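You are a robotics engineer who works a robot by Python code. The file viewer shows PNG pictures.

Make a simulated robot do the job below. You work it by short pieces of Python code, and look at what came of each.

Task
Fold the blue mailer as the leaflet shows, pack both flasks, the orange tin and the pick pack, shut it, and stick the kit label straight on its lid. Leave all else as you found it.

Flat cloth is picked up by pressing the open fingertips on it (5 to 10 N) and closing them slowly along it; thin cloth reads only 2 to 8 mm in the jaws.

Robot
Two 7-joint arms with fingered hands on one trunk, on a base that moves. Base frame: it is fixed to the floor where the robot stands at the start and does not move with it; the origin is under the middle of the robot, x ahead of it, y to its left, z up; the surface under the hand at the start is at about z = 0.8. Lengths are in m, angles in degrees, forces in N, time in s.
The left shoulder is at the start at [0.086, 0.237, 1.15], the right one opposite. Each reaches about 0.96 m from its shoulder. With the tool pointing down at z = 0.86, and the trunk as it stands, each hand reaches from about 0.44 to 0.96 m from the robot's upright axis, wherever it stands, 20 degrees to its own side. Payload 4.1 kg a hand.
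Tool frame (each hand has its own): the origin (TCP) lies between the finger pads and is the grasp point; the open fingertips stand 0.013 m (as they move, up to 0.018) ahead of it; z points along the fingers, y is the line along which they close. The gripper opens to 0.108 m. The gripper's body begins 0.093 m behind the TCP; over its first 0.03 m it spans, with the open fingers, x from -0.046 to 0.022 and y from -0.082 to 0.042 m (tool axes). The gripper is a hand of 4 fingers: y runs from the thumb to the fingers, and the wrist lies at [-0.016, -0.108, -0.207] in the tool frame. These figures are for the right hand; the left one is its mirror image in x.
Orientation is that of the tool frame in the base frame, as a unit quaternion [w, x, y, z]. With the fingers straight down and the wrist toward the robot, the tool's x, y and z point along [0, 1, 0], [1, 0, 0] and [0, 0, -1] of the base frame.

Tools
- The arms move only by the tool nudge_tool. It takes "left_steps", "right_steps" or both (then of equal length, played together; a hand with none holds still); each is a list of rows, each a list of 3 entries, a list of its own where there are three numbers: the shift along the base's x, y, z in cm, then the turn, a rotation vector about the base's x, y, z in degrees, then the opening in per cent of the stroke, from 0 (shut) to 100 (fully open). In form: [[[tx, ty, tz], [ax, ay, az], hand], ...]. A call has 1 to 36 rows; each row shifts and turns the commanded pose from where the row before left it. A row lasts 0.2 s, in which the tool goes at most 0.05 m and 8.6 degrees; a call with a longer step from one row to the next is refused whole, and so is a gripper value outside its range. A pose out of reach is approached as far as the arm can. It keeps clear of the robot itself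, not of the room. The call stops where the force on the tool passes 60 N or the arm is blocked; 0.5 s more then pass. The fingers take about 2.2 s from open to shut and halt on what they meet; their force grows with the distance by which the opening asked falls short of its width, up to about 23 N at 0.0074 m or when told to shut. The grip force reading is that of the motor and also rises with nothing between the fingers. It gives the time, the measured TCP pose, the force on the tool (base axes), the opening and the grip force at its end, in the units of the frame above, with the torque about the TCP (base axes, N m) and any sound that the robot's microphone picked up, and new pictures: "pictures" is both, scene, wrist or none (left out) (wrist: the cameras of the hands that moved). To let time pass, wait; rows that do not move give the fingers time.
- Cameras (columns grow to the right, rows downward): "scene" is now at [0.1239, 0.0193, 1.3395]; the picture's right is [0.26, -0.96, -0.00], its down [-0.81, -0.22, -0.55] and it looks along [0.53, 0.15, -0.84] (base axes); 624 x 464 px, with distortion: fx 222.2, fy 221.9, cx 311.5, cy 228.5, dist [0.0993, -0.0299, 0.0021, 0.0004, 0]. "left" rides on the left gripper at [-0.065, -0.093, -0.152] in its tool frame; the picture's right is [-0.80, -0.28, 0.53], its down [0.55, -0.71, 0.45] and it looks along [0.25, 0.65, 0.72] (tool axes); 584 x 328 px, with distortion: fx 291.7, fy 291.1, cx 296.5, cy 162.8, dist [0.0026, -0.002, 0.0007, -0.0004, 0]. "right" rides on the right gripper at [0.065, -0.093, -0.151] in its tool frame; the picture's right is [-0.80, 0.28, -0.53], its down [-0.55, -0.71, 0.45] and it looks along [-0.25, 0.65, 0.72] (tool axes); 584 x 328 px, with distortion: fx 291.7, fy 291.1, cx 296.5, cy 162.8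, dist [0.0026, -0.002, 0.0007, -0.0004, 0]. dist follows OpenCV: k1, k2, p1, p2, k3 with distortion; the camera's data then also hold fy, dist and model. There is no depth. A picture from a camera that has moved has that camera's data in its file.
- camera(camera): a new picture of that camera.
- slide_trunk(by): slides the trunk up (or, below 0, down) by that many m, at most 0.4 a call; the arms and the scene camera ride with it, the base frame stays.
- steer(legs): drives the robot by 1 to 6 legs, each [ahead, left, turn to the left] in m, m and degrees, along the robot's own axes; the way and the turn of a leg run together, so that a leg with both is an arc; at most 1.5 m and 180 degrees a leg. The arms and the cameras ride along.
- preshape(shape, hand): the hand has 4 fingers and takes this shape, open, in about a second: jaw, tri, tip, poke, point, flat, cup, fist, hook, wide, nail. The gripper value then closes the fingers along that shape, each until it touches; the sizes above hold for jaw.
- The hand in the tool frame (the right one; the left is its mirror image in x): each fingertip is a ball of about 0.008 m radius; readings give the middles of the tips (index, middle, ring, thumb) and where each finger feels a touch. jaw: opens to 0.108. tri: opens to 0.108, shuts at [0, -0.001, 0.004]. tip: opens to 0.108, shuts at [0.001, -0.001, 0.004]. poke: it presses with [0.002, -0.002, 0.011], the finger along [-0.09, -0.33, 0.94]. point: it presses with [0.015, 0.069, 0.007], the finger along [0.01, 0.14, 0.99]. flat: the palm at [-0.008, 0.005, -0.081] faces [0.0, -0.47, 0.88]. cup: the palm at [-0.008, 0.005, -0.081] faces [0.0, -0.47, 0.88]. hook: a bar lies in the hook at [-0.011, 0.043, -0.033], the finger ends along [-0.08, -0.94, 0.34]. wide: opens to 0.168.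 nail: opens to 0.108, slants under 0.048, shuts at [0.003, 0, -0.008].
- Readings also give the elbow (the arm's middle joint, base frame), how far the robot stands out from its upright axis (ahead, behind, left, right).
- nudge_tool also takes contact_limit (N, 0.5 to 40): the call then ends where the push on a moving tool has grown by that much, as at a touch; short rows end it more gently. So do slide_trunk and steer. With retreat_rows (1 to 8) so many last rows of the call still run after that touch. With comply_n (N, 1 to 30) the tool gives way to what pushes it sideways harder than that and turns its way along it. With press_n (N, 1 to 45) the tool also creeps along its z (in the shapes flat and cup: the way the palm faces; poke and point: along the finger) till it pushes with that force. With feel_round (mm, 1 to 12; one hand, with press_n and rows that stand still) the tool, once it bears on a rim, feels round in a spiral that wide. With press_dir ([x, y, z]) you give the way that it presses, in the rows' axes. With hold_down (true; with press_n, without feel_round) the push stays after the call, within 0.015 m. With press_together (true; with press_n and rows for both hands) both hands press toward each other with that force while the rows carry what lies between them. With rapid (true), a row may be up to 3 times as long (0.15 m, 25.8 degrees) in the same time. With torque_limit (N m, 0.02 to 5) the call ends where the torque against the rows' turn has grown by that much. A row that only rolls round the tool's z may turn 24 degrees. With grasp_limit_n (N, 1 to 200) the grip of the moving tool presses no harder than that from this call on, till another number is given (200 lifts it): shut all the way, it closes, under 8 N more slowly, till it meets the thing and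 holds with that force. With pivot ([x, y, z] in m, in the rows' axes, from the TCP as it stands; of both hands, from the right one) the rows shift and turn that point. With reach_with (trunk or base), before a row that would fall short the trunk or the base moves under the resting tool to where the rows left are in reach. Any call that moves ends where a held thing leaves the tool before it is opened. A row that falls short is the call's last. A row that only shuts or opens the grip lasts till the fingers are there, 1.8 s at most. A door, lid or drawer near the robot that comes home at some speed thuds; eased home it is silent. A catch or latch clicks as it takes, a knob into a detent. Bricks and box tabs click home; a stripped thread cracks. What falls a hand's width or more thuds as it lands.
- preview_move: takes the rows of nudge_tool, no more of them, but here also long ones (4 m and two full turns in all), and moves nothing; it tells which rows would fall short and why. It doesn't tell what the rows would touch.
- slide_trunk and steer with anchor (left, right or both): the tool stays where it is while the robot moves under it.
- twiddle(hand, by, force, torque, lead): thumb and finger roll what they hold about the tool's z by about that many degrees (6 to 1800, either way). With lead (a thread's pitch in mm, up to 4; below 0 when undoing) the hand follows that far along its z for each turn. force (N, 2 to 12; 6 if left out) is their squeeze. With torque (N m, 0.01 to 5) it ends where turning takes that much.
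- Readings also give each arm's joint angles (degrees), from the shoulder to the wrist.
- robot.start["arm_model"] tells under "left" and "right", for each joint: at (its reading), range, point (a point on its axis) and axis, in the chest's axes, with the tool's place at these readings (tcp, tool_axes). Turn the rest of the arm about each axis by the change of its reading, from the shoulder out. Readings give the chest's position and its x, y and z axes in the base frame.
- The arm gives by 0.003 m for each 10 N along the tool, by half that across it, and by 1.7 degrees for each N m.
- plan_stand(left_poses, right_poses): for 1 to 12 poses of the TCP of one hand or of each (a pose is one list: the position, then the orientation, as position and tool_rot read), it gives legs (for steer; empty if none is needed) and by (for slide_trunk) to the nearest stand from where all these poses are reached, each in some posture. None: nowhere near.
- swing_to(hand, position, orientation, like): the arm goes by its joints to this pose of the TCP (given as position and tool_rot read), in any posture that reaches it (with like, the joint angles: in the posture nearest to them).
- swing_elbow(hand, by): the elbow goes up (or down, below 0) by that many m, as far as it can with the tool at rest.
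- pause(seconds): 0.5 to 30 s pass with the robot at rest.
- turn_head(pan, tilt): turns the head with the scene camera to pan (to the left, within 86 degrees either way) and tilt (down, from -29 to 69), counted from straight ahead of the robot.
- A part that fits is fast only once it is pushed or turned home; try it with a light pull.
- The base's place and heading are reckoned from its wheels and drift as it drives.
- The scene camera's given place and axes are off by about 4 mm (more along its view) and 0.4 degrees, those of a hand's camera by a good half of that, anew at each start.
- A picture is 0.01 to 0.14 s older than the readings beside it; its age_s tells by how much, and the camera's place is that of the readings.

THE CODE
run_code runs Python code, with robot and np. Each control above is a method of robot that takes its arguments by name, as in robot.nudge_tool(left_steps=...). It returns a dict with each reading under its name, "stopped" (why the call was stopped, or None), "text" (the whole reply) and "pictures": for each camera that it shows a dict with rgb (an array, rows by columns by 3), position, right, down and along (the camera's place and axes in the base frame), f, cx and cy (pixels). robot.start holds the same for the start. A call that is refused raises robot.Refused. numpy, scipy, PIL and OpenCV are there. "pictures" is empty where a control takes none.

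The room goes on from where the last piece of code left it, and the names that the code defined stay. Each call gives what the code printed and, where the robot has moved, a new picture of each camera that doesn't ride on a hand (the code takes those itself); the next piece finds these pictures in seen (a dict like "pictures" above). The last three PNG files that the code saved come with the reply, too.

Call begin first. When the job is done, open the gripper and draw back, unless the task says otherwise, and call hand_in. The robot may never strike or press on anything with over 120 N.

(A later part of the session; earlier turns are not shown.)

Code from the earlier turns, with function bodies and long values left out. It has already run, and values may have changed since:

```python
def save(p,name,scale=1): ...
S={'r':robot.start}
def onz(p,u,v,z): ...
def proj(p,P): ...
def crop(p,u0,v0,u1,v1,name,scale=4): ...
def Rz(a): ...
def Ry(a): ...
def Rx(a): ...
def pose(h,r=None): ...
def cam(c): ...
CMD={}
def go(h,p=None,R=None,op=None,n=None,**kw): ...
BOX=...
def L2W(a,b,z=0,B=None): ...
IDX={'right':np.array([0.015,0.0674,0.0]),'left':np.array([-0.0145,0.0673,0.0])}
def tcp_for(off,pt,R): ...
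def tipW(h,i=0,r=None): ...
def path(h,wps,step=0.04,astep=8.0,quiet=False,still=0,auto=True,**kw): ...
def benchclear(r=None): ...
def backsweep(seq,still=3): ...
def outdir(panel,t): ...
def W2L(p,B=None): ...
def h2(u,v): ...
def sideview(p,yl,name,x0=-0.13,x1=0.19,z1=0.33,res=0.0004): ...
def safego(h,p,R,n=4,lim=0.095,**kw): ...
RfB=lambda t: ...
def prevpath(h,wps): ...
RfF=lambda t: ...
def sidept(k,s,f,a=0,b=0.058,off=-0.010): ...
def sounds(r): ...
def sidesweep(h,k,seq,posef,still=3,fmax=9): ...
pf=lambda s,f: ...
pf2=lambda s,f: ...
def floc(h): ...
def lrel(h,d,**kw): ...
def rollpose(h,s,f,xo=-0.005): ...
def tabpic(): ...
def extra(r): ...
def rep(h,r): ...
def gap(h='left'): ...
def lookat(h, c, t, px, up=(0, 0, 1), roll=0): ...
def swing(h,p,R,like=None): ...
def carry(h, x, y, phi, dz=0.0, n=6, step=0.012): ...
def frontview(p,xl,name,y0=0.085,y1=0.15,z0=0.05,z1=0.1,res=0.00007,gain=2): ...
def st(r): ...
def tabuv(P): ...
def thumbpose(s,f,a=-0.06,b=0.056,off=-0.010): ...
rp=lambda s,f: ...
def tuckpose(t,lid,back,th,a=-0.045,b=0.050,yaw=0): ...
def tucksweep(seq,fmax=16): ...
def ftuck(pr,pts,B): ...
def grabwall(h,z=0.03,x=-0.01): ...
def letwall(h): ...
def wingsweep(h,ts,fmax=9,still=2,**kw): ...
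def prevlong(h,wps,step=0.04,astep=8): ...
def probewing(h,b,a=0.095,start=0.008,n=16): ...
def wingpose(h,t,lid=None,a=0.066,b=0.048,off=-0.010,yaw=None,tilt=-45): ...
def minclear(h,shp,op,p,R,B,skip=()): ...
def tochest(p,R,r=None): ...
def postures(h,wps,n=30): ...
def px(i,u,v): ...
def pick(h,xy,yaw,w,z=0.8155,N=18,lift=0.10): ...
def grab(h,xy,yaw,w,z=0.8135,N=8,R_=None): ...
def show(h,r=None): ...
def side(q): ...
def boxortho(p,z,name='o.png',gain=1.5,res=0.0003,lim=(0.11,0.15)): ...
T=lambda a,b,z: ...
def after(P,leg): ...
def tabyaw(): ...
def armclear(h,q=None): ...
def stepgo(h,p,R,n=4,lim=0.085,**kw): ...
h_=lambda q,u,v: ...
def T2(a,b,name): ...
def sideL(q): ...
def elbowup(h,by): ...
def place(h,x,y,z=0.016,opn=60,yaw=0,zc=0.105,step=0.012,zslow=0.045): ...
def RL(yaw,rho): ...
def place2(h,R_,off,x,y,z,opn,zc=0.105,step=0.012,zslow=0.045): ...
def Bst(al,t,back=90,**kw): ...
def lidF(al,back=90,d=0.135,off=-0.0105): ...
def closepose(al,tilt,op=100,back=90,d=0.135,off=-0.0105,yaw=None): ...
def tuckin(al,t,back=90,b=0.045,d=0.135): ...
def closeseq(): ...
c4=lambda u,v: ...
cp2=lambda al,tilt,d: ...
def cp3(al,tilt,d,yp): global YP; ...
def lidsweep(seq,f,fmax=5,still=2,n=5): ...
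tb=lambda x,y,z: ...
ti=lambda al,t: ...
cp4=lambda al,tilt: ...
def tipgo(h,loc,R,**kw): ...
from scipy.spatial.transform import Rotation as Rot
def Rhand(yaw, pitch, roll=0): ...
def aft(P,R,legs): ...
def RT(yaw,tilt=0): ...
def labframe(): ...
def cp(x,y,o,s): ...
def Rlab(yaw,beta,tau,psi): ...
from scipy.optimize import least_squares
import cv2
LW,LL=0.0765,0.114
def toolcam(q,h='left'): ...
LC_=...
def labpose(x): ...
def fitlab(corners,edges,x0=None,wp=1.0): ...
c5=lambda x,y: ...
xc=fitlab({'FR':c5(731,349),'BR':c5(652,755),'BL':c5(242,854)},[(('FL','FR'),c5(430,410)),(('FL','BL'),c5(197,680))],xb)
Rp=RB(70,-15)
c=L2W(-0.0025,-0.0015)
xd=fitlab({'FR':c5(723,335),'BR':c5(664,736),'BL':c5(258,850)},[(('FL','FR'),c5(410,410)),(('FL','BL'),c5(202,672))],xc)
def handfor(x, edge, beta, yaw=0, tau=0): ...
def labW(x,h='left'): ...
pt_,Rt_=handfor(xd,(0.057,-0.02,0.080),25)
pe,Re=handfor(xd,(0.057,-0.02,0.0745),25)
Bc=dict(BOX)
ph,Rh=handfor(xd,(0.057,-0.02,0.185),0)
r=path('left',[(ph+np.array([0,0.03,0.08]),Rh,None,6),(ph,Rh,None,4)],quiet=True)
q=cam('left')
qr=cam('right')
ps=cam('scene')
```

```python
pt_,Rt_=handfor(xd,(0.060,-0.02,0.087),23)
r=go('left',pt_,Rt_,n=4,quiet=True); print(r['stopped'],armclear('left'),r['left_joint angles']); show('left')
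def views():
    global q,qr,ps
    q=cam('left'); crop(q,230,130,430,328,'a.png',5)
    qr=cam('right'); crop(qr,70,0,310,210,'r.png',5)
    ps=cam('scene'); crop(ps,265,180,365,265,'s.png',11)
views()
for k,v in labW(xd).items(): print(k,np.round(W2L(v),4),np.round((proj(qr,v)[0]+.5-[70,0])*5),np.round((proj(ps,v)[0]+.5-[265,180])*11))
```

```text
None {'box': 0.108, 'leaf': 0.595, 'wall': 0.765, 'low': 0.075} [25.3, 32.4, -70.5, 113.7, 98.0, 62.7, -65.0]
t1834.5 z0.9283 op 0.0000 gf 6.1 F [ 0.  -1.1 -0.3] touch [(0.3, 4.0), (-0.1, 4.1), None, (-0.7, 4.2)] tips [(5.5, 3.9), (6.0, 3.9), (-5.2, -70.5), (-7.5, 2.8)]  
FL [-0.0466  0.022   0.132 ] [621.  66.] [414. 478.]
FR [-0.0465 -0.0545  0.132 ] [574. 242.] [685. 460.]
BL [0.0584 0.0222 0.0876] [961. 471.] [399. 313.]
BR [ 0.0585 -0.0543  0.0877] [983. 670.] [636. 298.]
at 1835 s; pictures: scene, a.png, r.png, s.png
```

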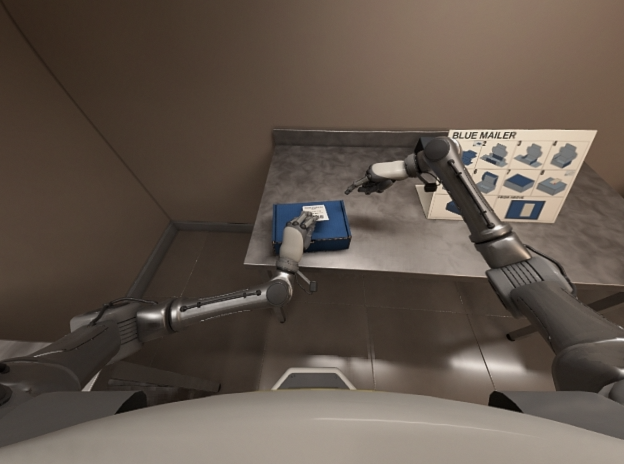

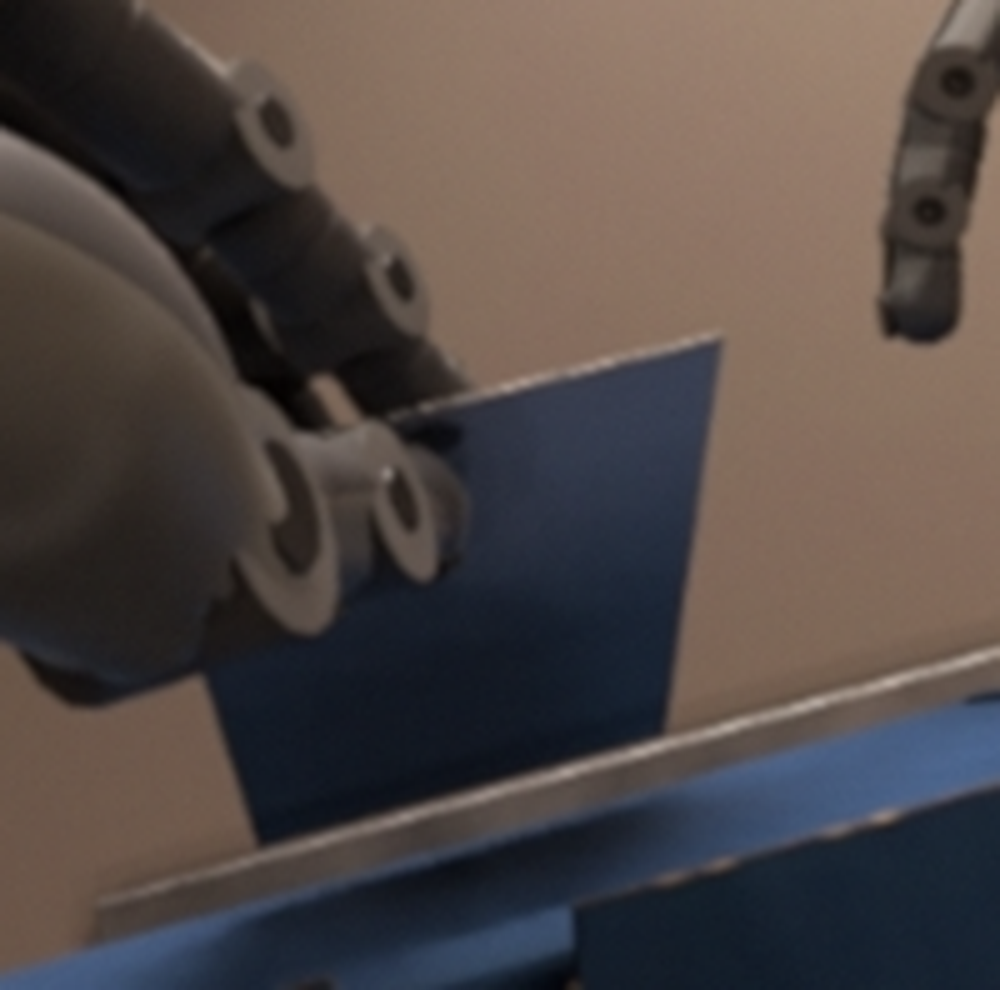

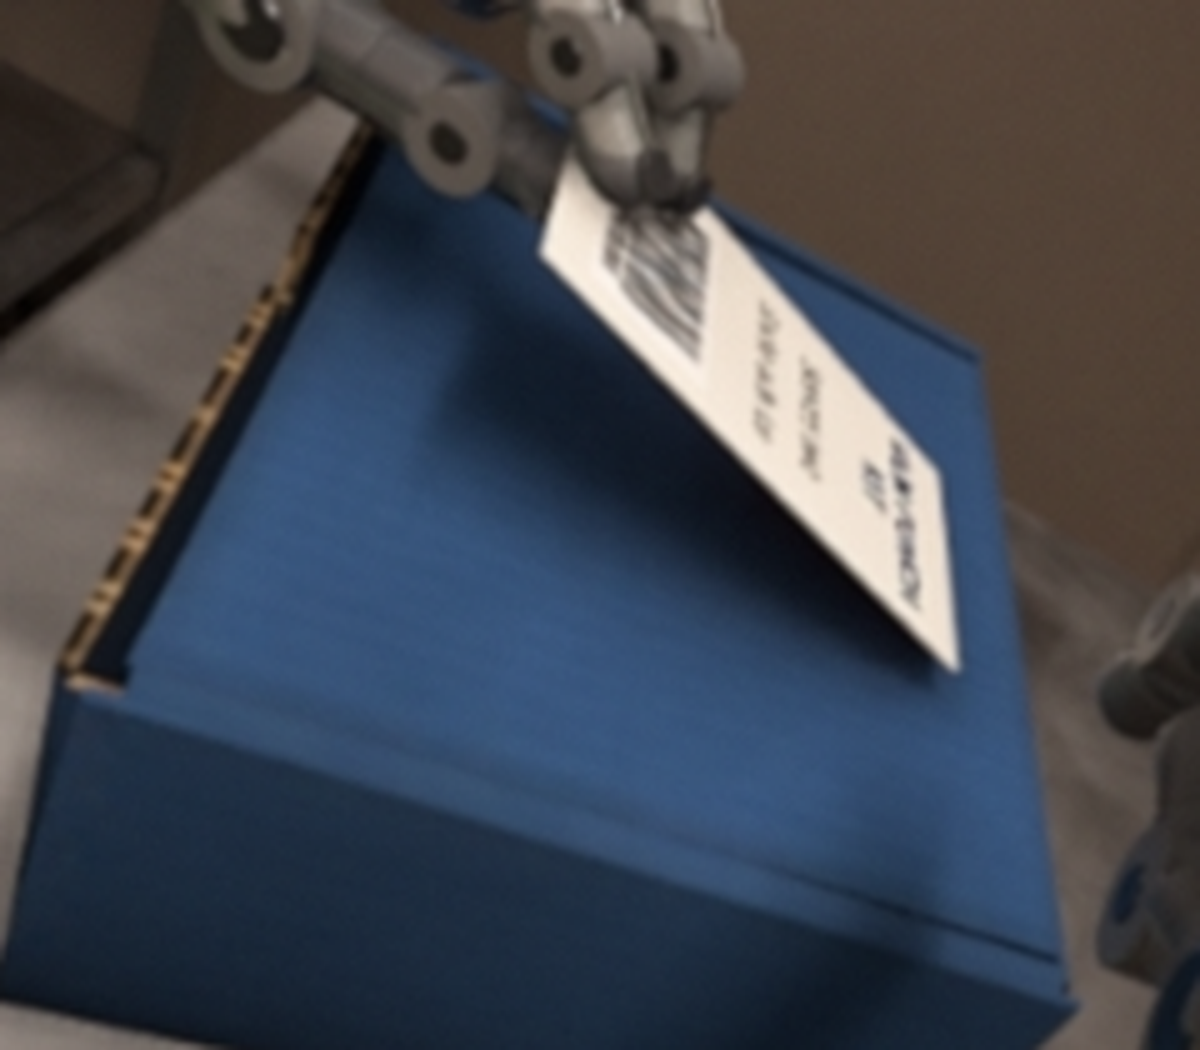

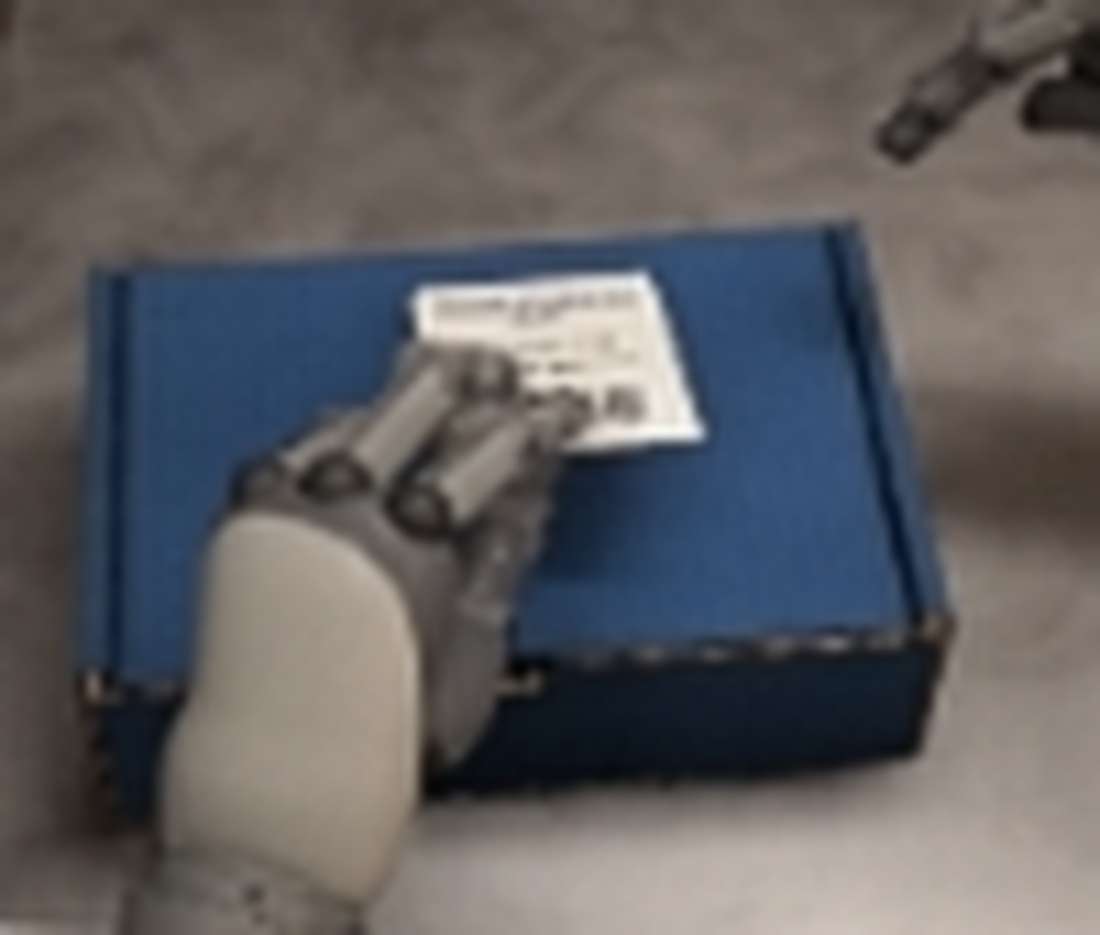

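```python
def pert(p,d):
    Rr=Rot.from_rotvec(np.radians(d[3:6]))
    return dict(p,position=np.array(p['position'])+d[:3],right=Rr.apply(p['right']),down=Rr.apply(p['down']),along=Rr.apply(p['along']))
def bundle(pics,boxobs,labobs,lab0,flat=False,sig={'s':(0.008,0.6),'r':(0.003,0.35),'l':(0.003,0.35)}):
    names=list(pics)
    def unpack(x):
        cams={n:pert(pics[n],x[6*i:6*i+6]) for i,n in enumerate(names)}; y=x[6*len(names):]
        return cams,y[:3],y[3:7],y[7:13]
    def bw(b,l): return np.array([BOX['x']+b[0],BOX['y']+b[1],0.8])+Rz(BOX['phi']+b[2]).apply(l)
    def res(x):
        cams,b,d,l=unpack(x); o=[]
        W,D,H,ln=d
        BP={'BLt':(D,W,H),'BRt':(D,-W,H),'FRt':(-D-ln,-W,H),'FLt':(-D-ln,W,H),'FRb':(-D,-W,0),'BRb':(D,-W,0),'FLb':(-D,W,0),'BLb':(D,W,0)}
        for n,k,uv in boxobs: o+=list((proj(cams[n],bw(b,BP[k]))[0]-uv)/0.6)
        Rl=Rz(l[3])*Rx(l[5])*Ry(l[4])
        for n,k,uv in labobs: o+=list((proj(cams[n],bw(b,l[:3]+Rl.apply(LC_[k])))[0]-uv)/0.35)
        for i,n in enumerate(names): o+=list(x[6*i:6*i+3]/sig[n[0]][0])+list(x[6*i+3:6*i+6]/sig[n[0]][1])
        o+=[(W-0.1275)/0.002,(D-0.0815)/0.002,(H-0.075)/0.0015,(ln-0.003)/0.002]
        if flat: o+=[(l[2]-H+0.001)/0.001,l[4]/1.0,l[5]/0.5]
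        return o
    x0=np.r_[np.zeros(6*len(names)),0,0,0,0.1275,0.0815,0.075,0.003,lab0]
    s=least_squares(res,x0,x_scale='jac'); cams,b,d,l=unpack(s.x)
    cov=np.linalg.inv(s.jac.T@s.jac); sd=np.sqrt(np.diag(cov))[-6:]
    print('box shift',np.round(b,4),'dims',np.round(d,4),'rms',np.round(np.sqrt(np.mean(s.fun**2)),2))
    print('label centre',np.round(l[:3],4),'yaw,tilt,twist',np.round(l[3:],2),'sd',np.round(sd,4))
    Rl=Rz(l[3])*Rx(l[5])*Ry(l[4])
    for k in LC_: print('  ',k,np.round(l[:3]+Rl.apply(LC_[k]),4))
    return l,b,d
cs=lambda x,y: np.array(cp(x,y,(265,180),11)); cr=lambda x,y: np.array(cp(x,y,(70,0),5))
BO=[('s','BLt',cs(90,265)),('s','BRt',cs(858,222)),('s','FRt',cs(953,625)),('s','FLt',cs(78,685)),('s','FRb',cs(922,752)),
    ('r','BRt',cr(1080,1005)),('r','BLt',cr(982,350)),('r','FRt',cr(58,672)),('r','FRb',cr(0,995)),('r','BRb',np.array(cp(494,474,(0,0),2)))]
LO=[('s','BL',cs(413,290)),('s','BR',cs(648,272)),('s','FR',cs(705,440)),('r','FR',cr(538,252)),('r','BR',cr(959,674)),('r','BL',cr(939,472)),
    ('l','FR',c5(723,335)),('l','BR',c5(664,737)),('l','BL',c5(259,850))]
l,b,d=bundle({'s':ps,'r':qr,'l':q},BO,LO,[0.005,-0.018,0.11,0,23,0])
```

```text
box shift [ 0.005  -0.0004 -0.2669] dims [0.1264 0.0814 0.0752 0.0048] rms 0.59
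label centre [ 0.0009 -0.0168  0.1061] yaw,tilt,twist [ 0.56 22.61  0.31] sd [0.0005 0.0011 0.0011 0.3344 0.2765 0.3261]
   FL [-0.0521  0.0208  0.1282]
   FR [-0.0514 -0.0557  0.1278]
   BL [0.0531 0.0221 0.0844]
   BR [ 0.0539 -0.0544  0.084 ]
at 1835 s; pictures: none, as the robot has not moved
```

```python
def moveedge(dl,dyaw=0,dtilt=0,dtw=0,x=None,**kw):
    P,R=CMD['left']; Rt,ct=labpose(xd if x is None else x); e=P+R.apply(ct+Rt.apply([LL/2,0,0]))
    Rb=Rz(BOX['phi']); dR=Rb*Rz(dyaw)*Rx(dtw)*Ry(dtilt)*Rb.inv()
    return go('left',e+Rb.apply(dl)+dR.apply(P-e),dR*R,**kw)
r=moveedge([0.004,-0.004,-0.0065],dyaw=-0.56,dtw=-0.3,n=2,quiet=True); print(r['stopped']); show('left')
views()
```

```text
None
t1835.4 z0.9216 op 0.0000 gf 5.7 F [-0.  -0.3  0. ] touch [(-0.1, 4.3), (0.2, 3.6), None, (-1.8, 4.2)] tips [(5.5, 3.9), (6.0, 3.9), (-5.2, -70.5), (-7.5, 2.8)]
at 1835 s; pictures: scene, a.png, r.png, s.png
```

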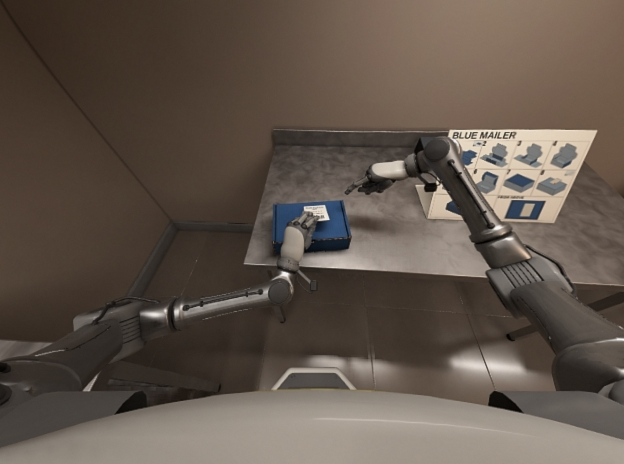

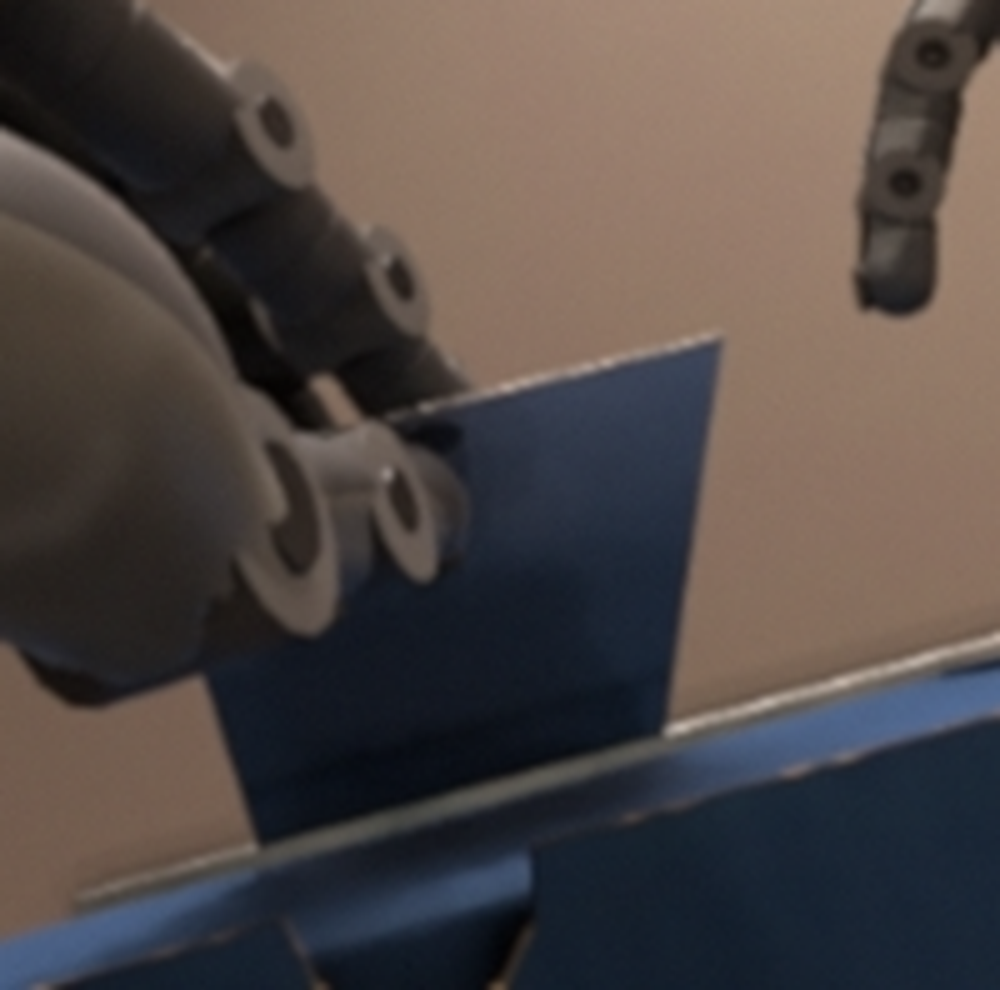

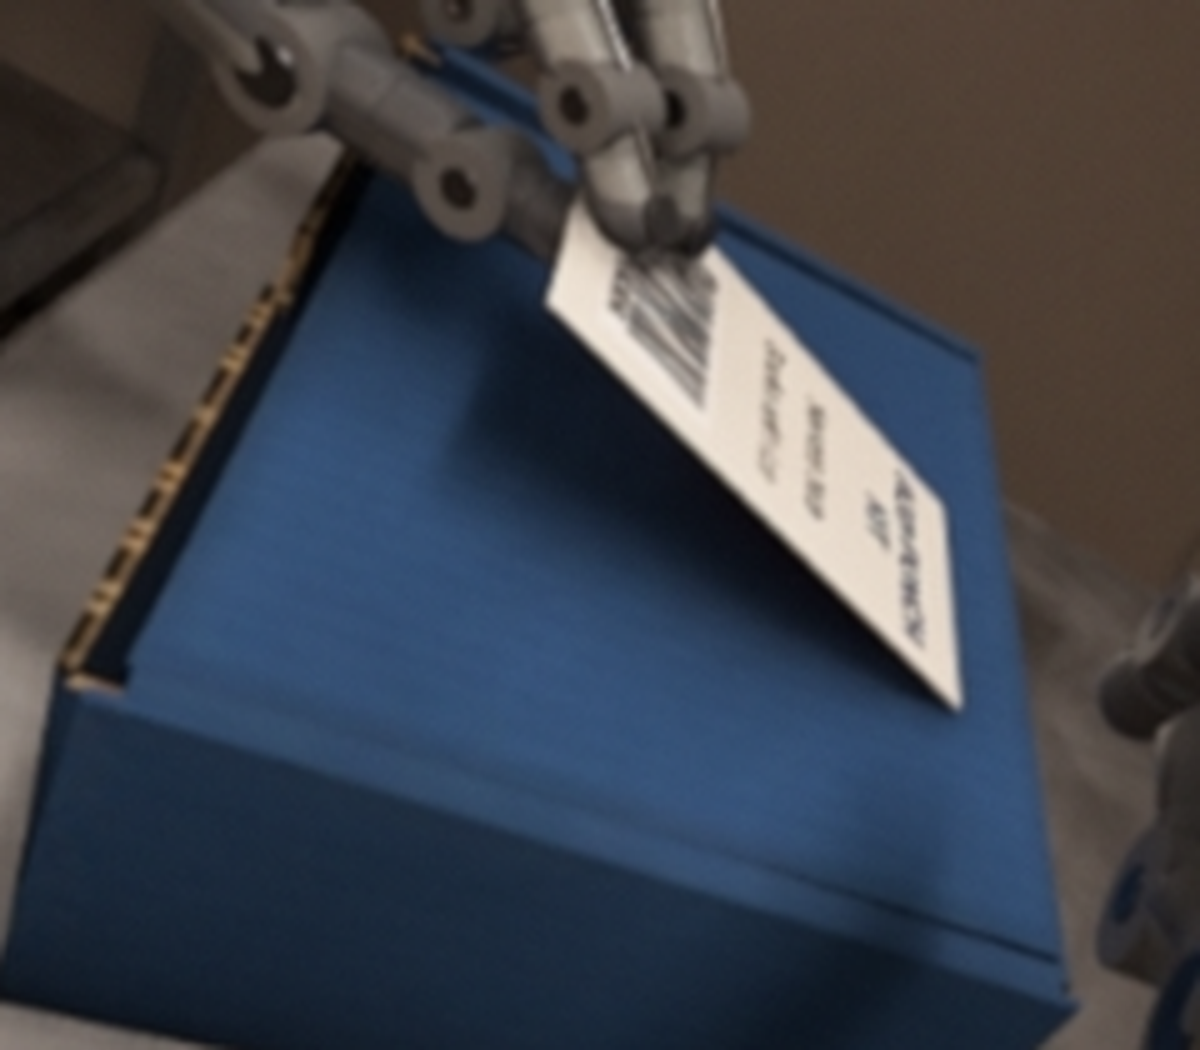

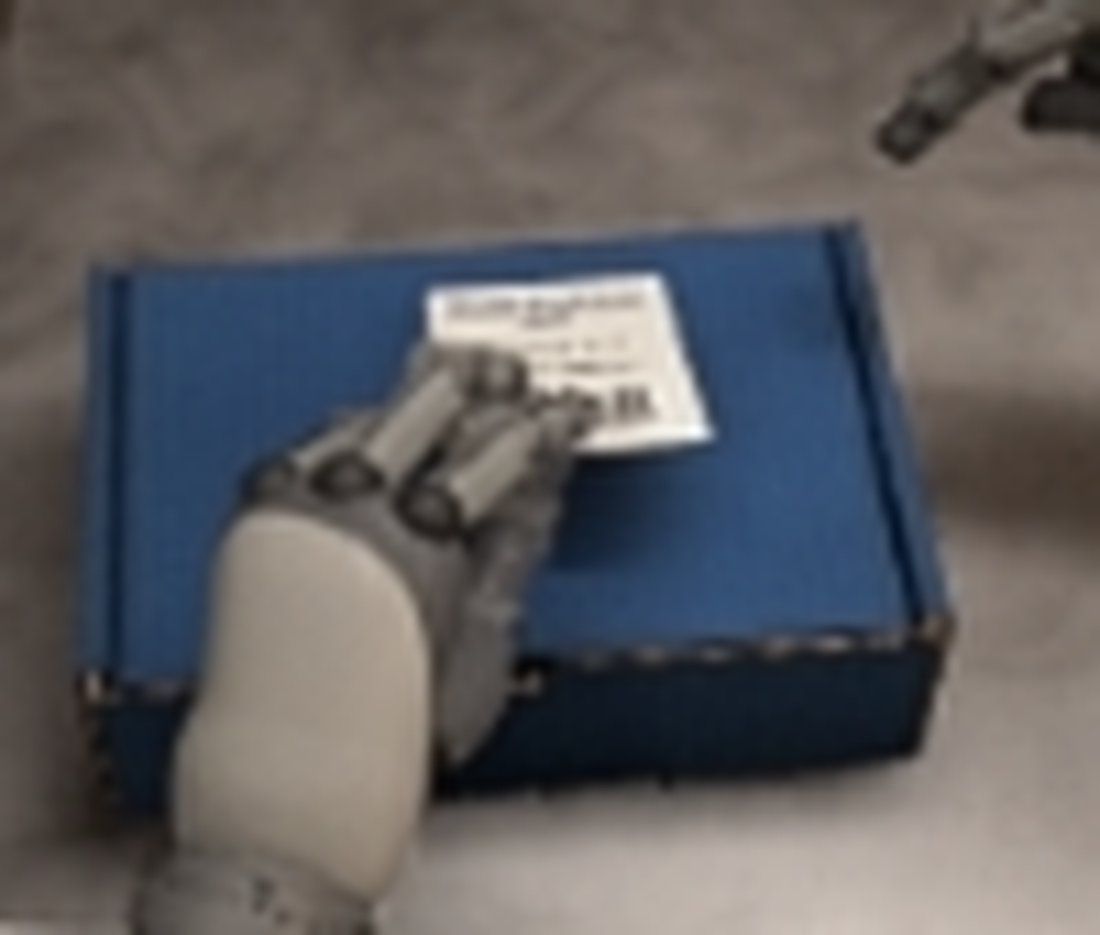

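```python
LO=[('s','BL',cs(425,290)),('s','BR',cs(660,273)),('s','FR',cs(716,440)),('r','FR',cr(545,303)),('r','BR',cr(962,714)),('r','BL',cr(945,503)),
    ('l','FR',c5(723,335)),('l','BR',c5(664,737)),('l','BL',c5(259,850))]
l,b,d=bundle({'s':ps,'r':qr,'l':q},BO,LO,[0.005,-0.018,0.10,0,23,0])
print(np.round(W2L(pose('left')[0]),4),np.round(W2L(CMD['left'][0]),4))
```

```text
box shift [ 0.006  -0.0004 -0.3164] dims [0.1259 0.0812 0.075  0.0048] rms 0.65
label centre [ 0.0049 -0.021   0.1007] yaw,tilt,twist [ 0.16 22.72  0.73] sd [0.0005 0.0011 0.0011 0.3325 0.2787 0.327 ]
   FL [-0.0478  0.0168  0.1232]
   FR [-0.0476 -0.0597  0.1222]
   BL [0.0573 0.0177 0.0792]
   BR [ 0.0576 -0.0588  0.0782]
[-0.0352 -0.0083  0.1216] [-0.0347 -0.0119  0.1213]
at 1835 s; pictures: none, as the robot has not moved
```

```python
r=moveedge([0,0.0003,-0.0065],dtw=-0.6,n=3,still=2,quiet=True); print(r['stopped'], r.get('sound')); show('left')
print(np.round(W2L(pose('left')[0]),4),np.round(W2L(CMD['left'][0]),4))
views()
```

```text
None None
t1836.9 z0.9159 op 0.0000 gf 6.3 F [-0.1 -0.1 -0.1] touch [(-0.6, 4.1), (0.7, 3.9), None, (-0.7, 2.7)] tips [(5.3, 3.4), (6.0, 3.9), (-5.2, -70.5), (-7.5, 2.8)]  
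[-0.036  -0.009   0.1159] [-0.0347 -0.0112  0.1146]
at 1837 s; pictures: scene, a.png, r.png, s.png
```

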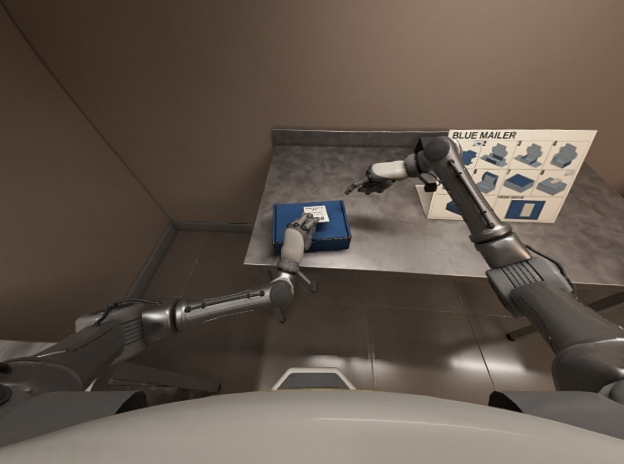

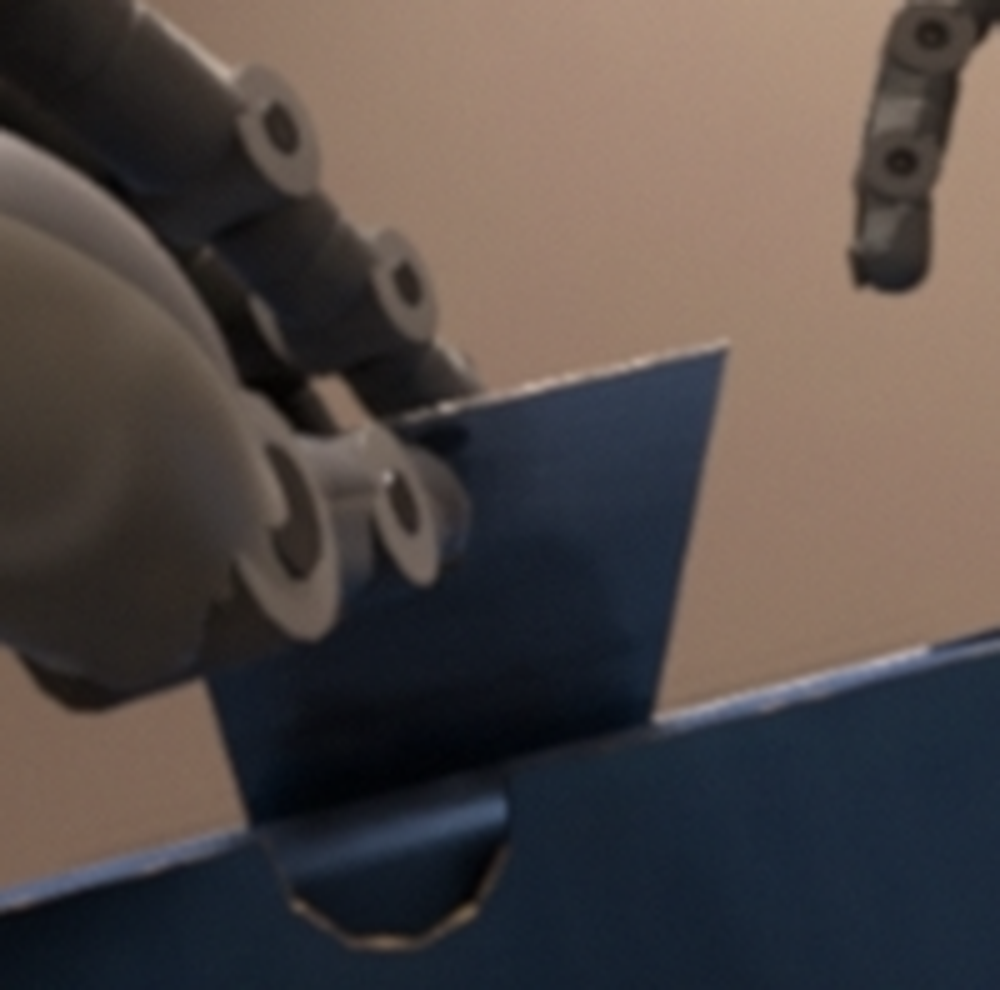

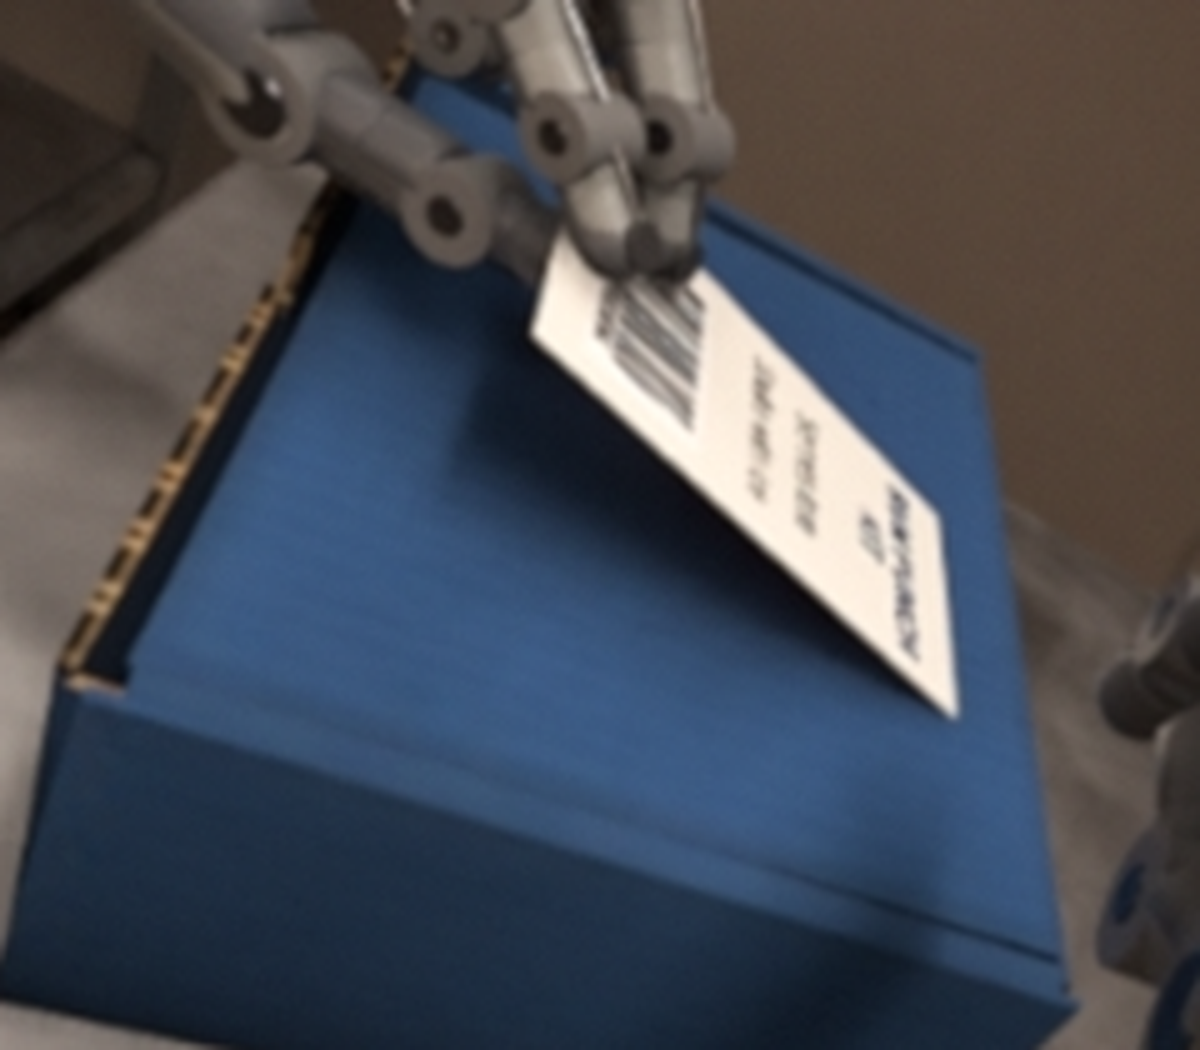

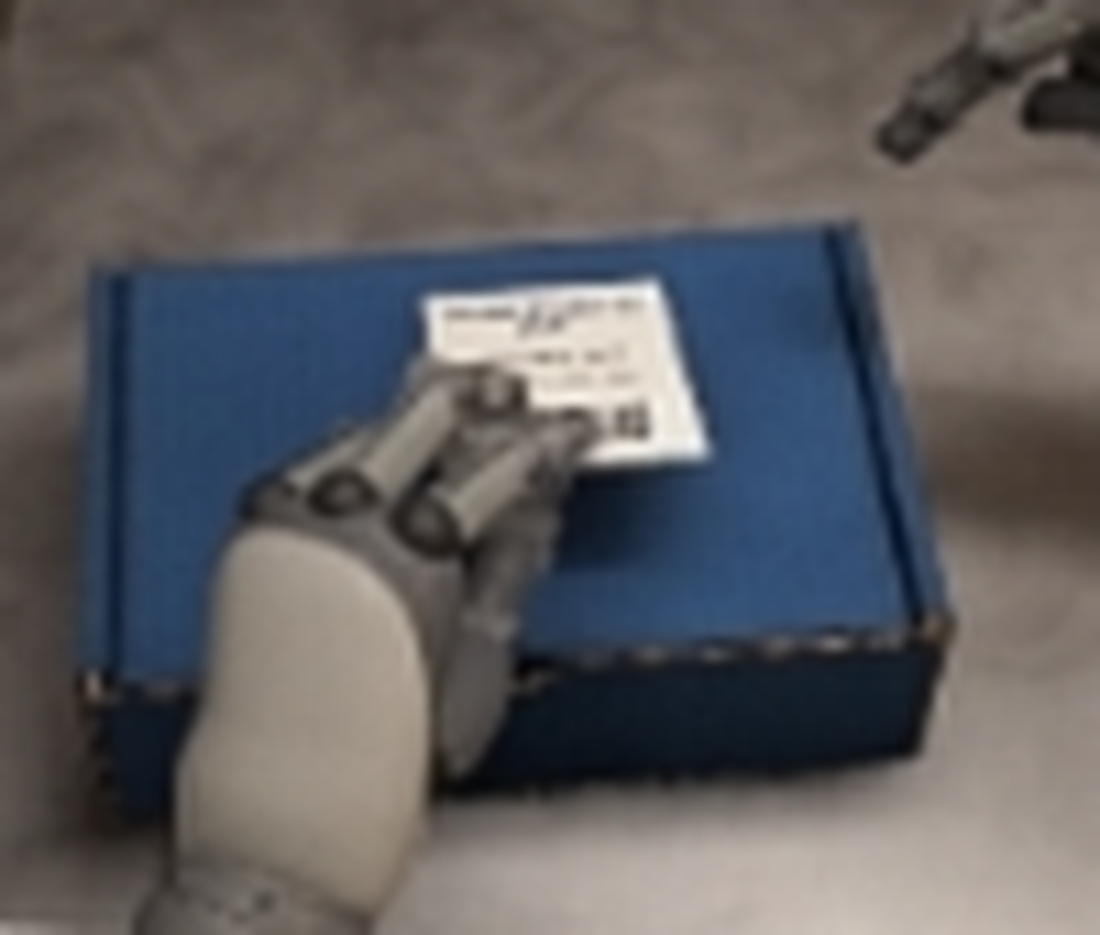

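```python
LO=[('s','BL',cs(422,298)),('s','BR',cs(657,279)),('s','FR',cs(711,458)),('r','FR',cr(529,335)),('r','BR',cr(958,721)),('r','BL',cr(940,516)),
    ('l','FR',c5(731,343)),('l','BR',c5(652,722)),('l','BL',c5(247,830))]
l,b,d=bundle({'s':ps,'r':qr,'l':q},BO,LO,[0.005,-0.018,0.10,0,23,0])
print('right tip now',np.round(W2L(tipW('right',0)),4))
for k,uv,z in (('BR',cr(958,721),0.875),('BL',cr(940,516),0.875)): print(k,np.round(W2L(onz(qr,*uv,z)),4))
# where does the fingertip appear in its own camera
print(np.round(proj(qr,tipW('right',0))[0]*2+.5))
```

```text
box shift [ 0.0042 -0.0004 -0.1739] dims [0.1264 0.0814 0.0752 0.0048] rms 0.57
label centre [ 0.0054 -0.0199  0.0951] yaw,tilt,twist [ 0.35 20.54  0.09] sd [0.0005 0.0011 0.0011 0.3315 0.2795 0.3314]
   FL [-0.0482  0.018   0.1151]
   FR [-0.0478 -0.0585  0.115 ]
   BL [0.0585 0.0187 0.0751]
   BR [ 0.059  -0.0578  0.075 ]
right tip now [ 0.0485 -0.1274  0.1479]
BR [ 0.0598 -0.0577  0.075 ]
BL [0.0597 0.0191 0.075 ]
[607. 277.]
at 1837 s; pictures: none, as the robot has not moved
```

```python
def rtip(x,y,z,R=None,**kw):
    R=Rp if R is None else R
    return go('right',tcp_for(IDX['right'],L2W(x,y,z),R),R,**kw)
Rp=CMD['right'][1]
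r=rtip(0.054,-0.04,0.125,n=4,quiet=True)
r=rtip(0.054,-0.021,0.098,n=3,quiet=True,still=3); print(r['stopped'],np.round(W2L(tipW('right',0)),4)); show('right'); show('left')
q=cam('left'); crop(q,230,130,430,328,'a.png',5)
qr=cam('right'); crop(qr,120,0,360,210,'r.png',5)
ps=cam('scene'); crop(ps,265,180,365,265,'s.png',11)
```

```text
None [ 0.0548 -0.0221  0.0961]
t1840.7 z0.8789 op 0.1035 gf 0.1 F [0.4 0.2 0.1] touch None tips [(67.3, 0.2), (-6.4, -61.1), (-10.9, -67.5), (34.5, -29.3)]  
t1840.7 z0.9160 op 0.0000 gf 5.8 F [ 0.2  0.1 -0.1] touch [(-0.7, 3.9), (0.2, 4.1), None, (-0.8, 4.0)] tips [(5.2, 4.7), (6.0, 3.9), (-5.2, -70.5), (-7.5, 2.8)]
at 1841 s; pictures: scene, a.png, r.png, s.png
```

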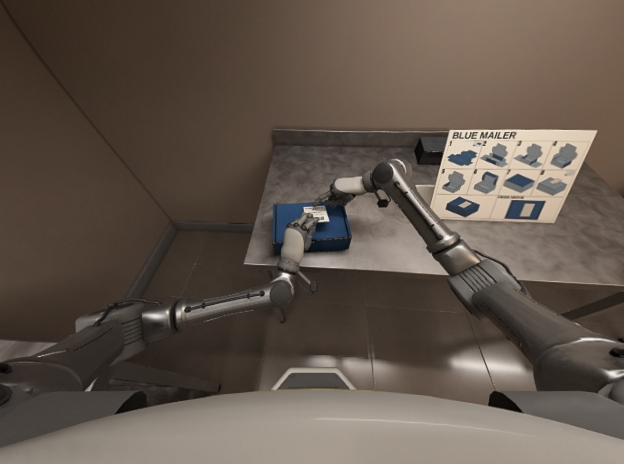

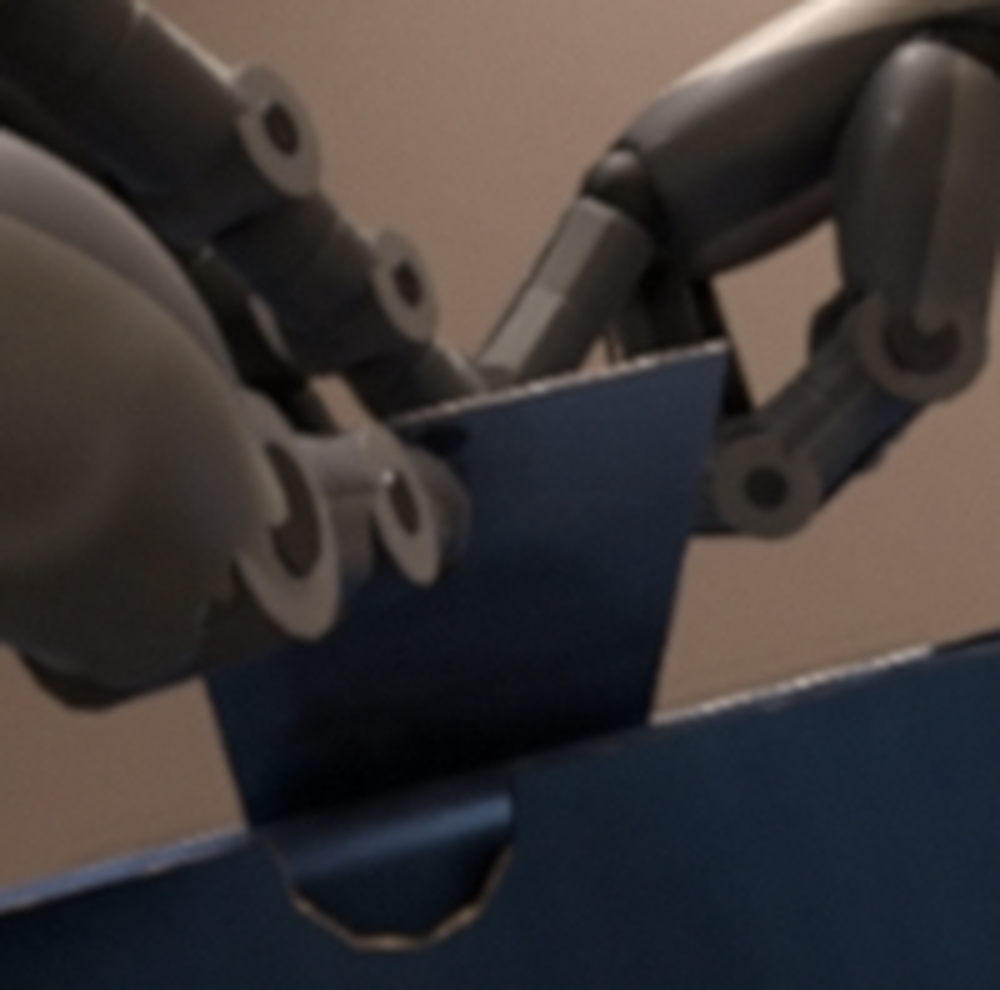

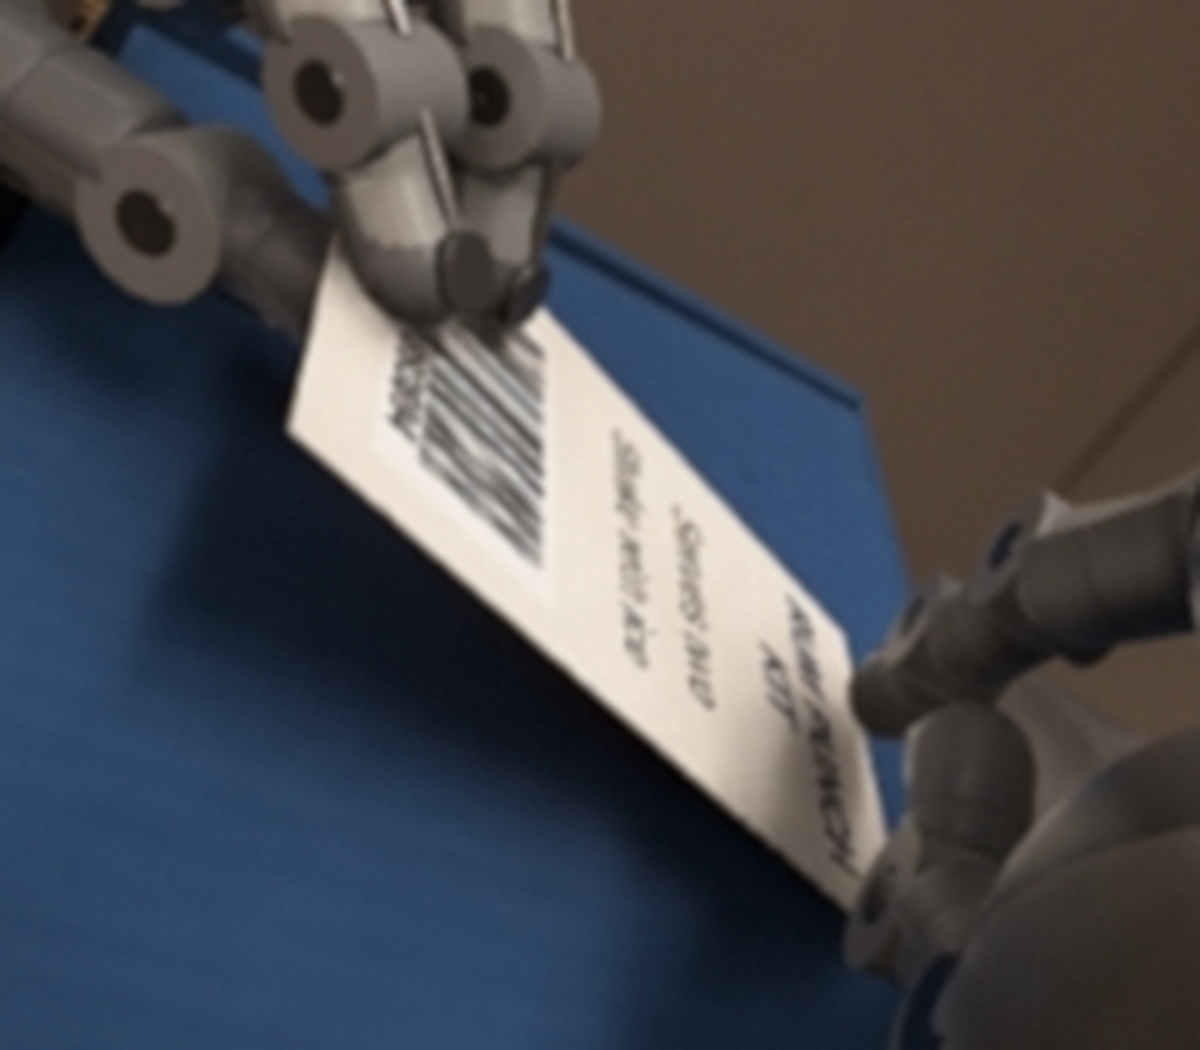

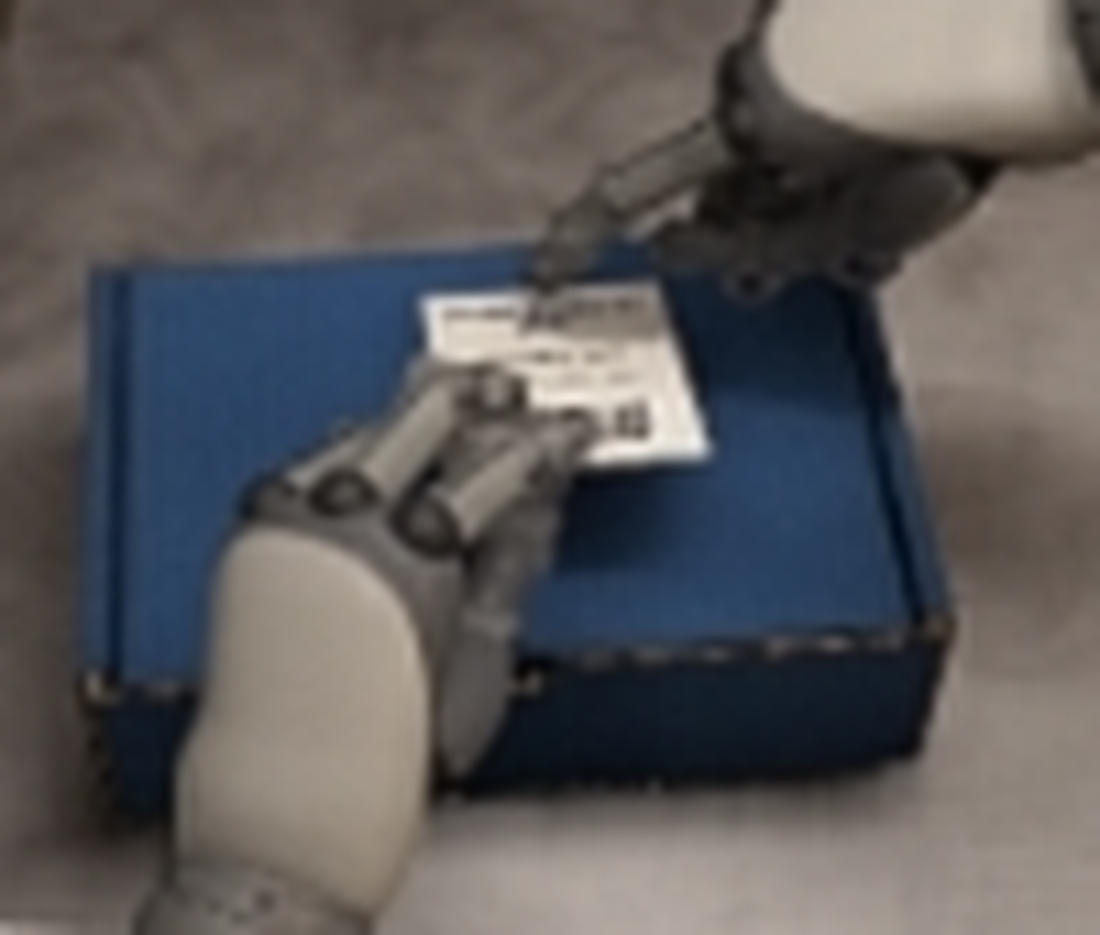

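```python
cr2=lambda x,y: np.array(cp(x,y,(120,0),5))
tp=tipW('right',0); C=np.array(qr['position'])
ray=onz(qr,*cr2(888,695),0.8)-C; ray/=np.linalg.norm(ray)
print('tip seen',np.round(W2L(C+ray*np.linalg.norm(tp-C)),4),'read',np.round(W2L(tp),4))
for k,uv in (('BL',cr2(846,635)),('edge',cr2(886,830)),('rightedge',cr2(846,915))): print(k,np.round(W2L(onz(qr,*uv,0.875)),4))
print('lid back edge',np.round(W2L(onz(qr,*cr2(905,560),0.8745)),4))
```

```text
tip seen [ 0.0482 -0.0197  0.0929] read [ 0.0548 -0.0221  0.0961]
Traceback (most recent call last):
  File "code257", line 5, in <module>
    for k,uv in (('BL',cr2(846,635)),('edge',cr2(886,830)),('rightedge',cr2(846,915))): print(k,np.round(W2L(onz(qr,*uv,0.875)),4))
                                                                                                             ~~~^^^^^^^^^^^^^^
  File "code2", line 32, in onz
    o,d=ray(p,u,v); return o+d*(z-o[2])/d[2]
        ~~~^^^^^^^
TypeError: 'numpy.ndarray' object is not callable
at 1841 s; pictures: none, as the robot has not moved
```

```python
def ray(p,u,v):
    K=np.array([[p['f'],0,p['cx']],[0,p.get('fy',p['f']),p['cy']],[0,0,1.]])
    n=cv2.undistortPoints(np.array([[[u,v]]],float),K,np.array(p['dist'],float))[0,0]
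    dd=n[0]*np.array(p['right'])+n[1]*np.array(p['down'])+np.array(p['along'])
    return np.array(p['position'],float),dd/np.linalg.norm(dd)
print('check',proj(qr,onz(qr,100,50,0.875)),proj(ps,onz(ps,100,50,0.875)))
for k,uv in (('BL',cr2(846,635)),('edge',cr2(886,830)),('rightedge',cr2(846,915))): print(k,np.round(W2L(onz(qr,*uv,0.875)),4))
print('lid back edge',np.round(W2L(onz(qr,*cr2(905,560),0.8745)),4))
```

```text
check [[99.9757 50.009 ]] [[99.9885 50.005 ]]
BL [0.0589 0.0206 0.075 ]
edge [ 0.0594 -0.0287  0.075 ]
rightedge [ 0.0481 -0.0509  0.075 ]
lid back edge [0.0802 0.059  0.0745]
at 1841 s; pictures: none, as the robot has not moved
```

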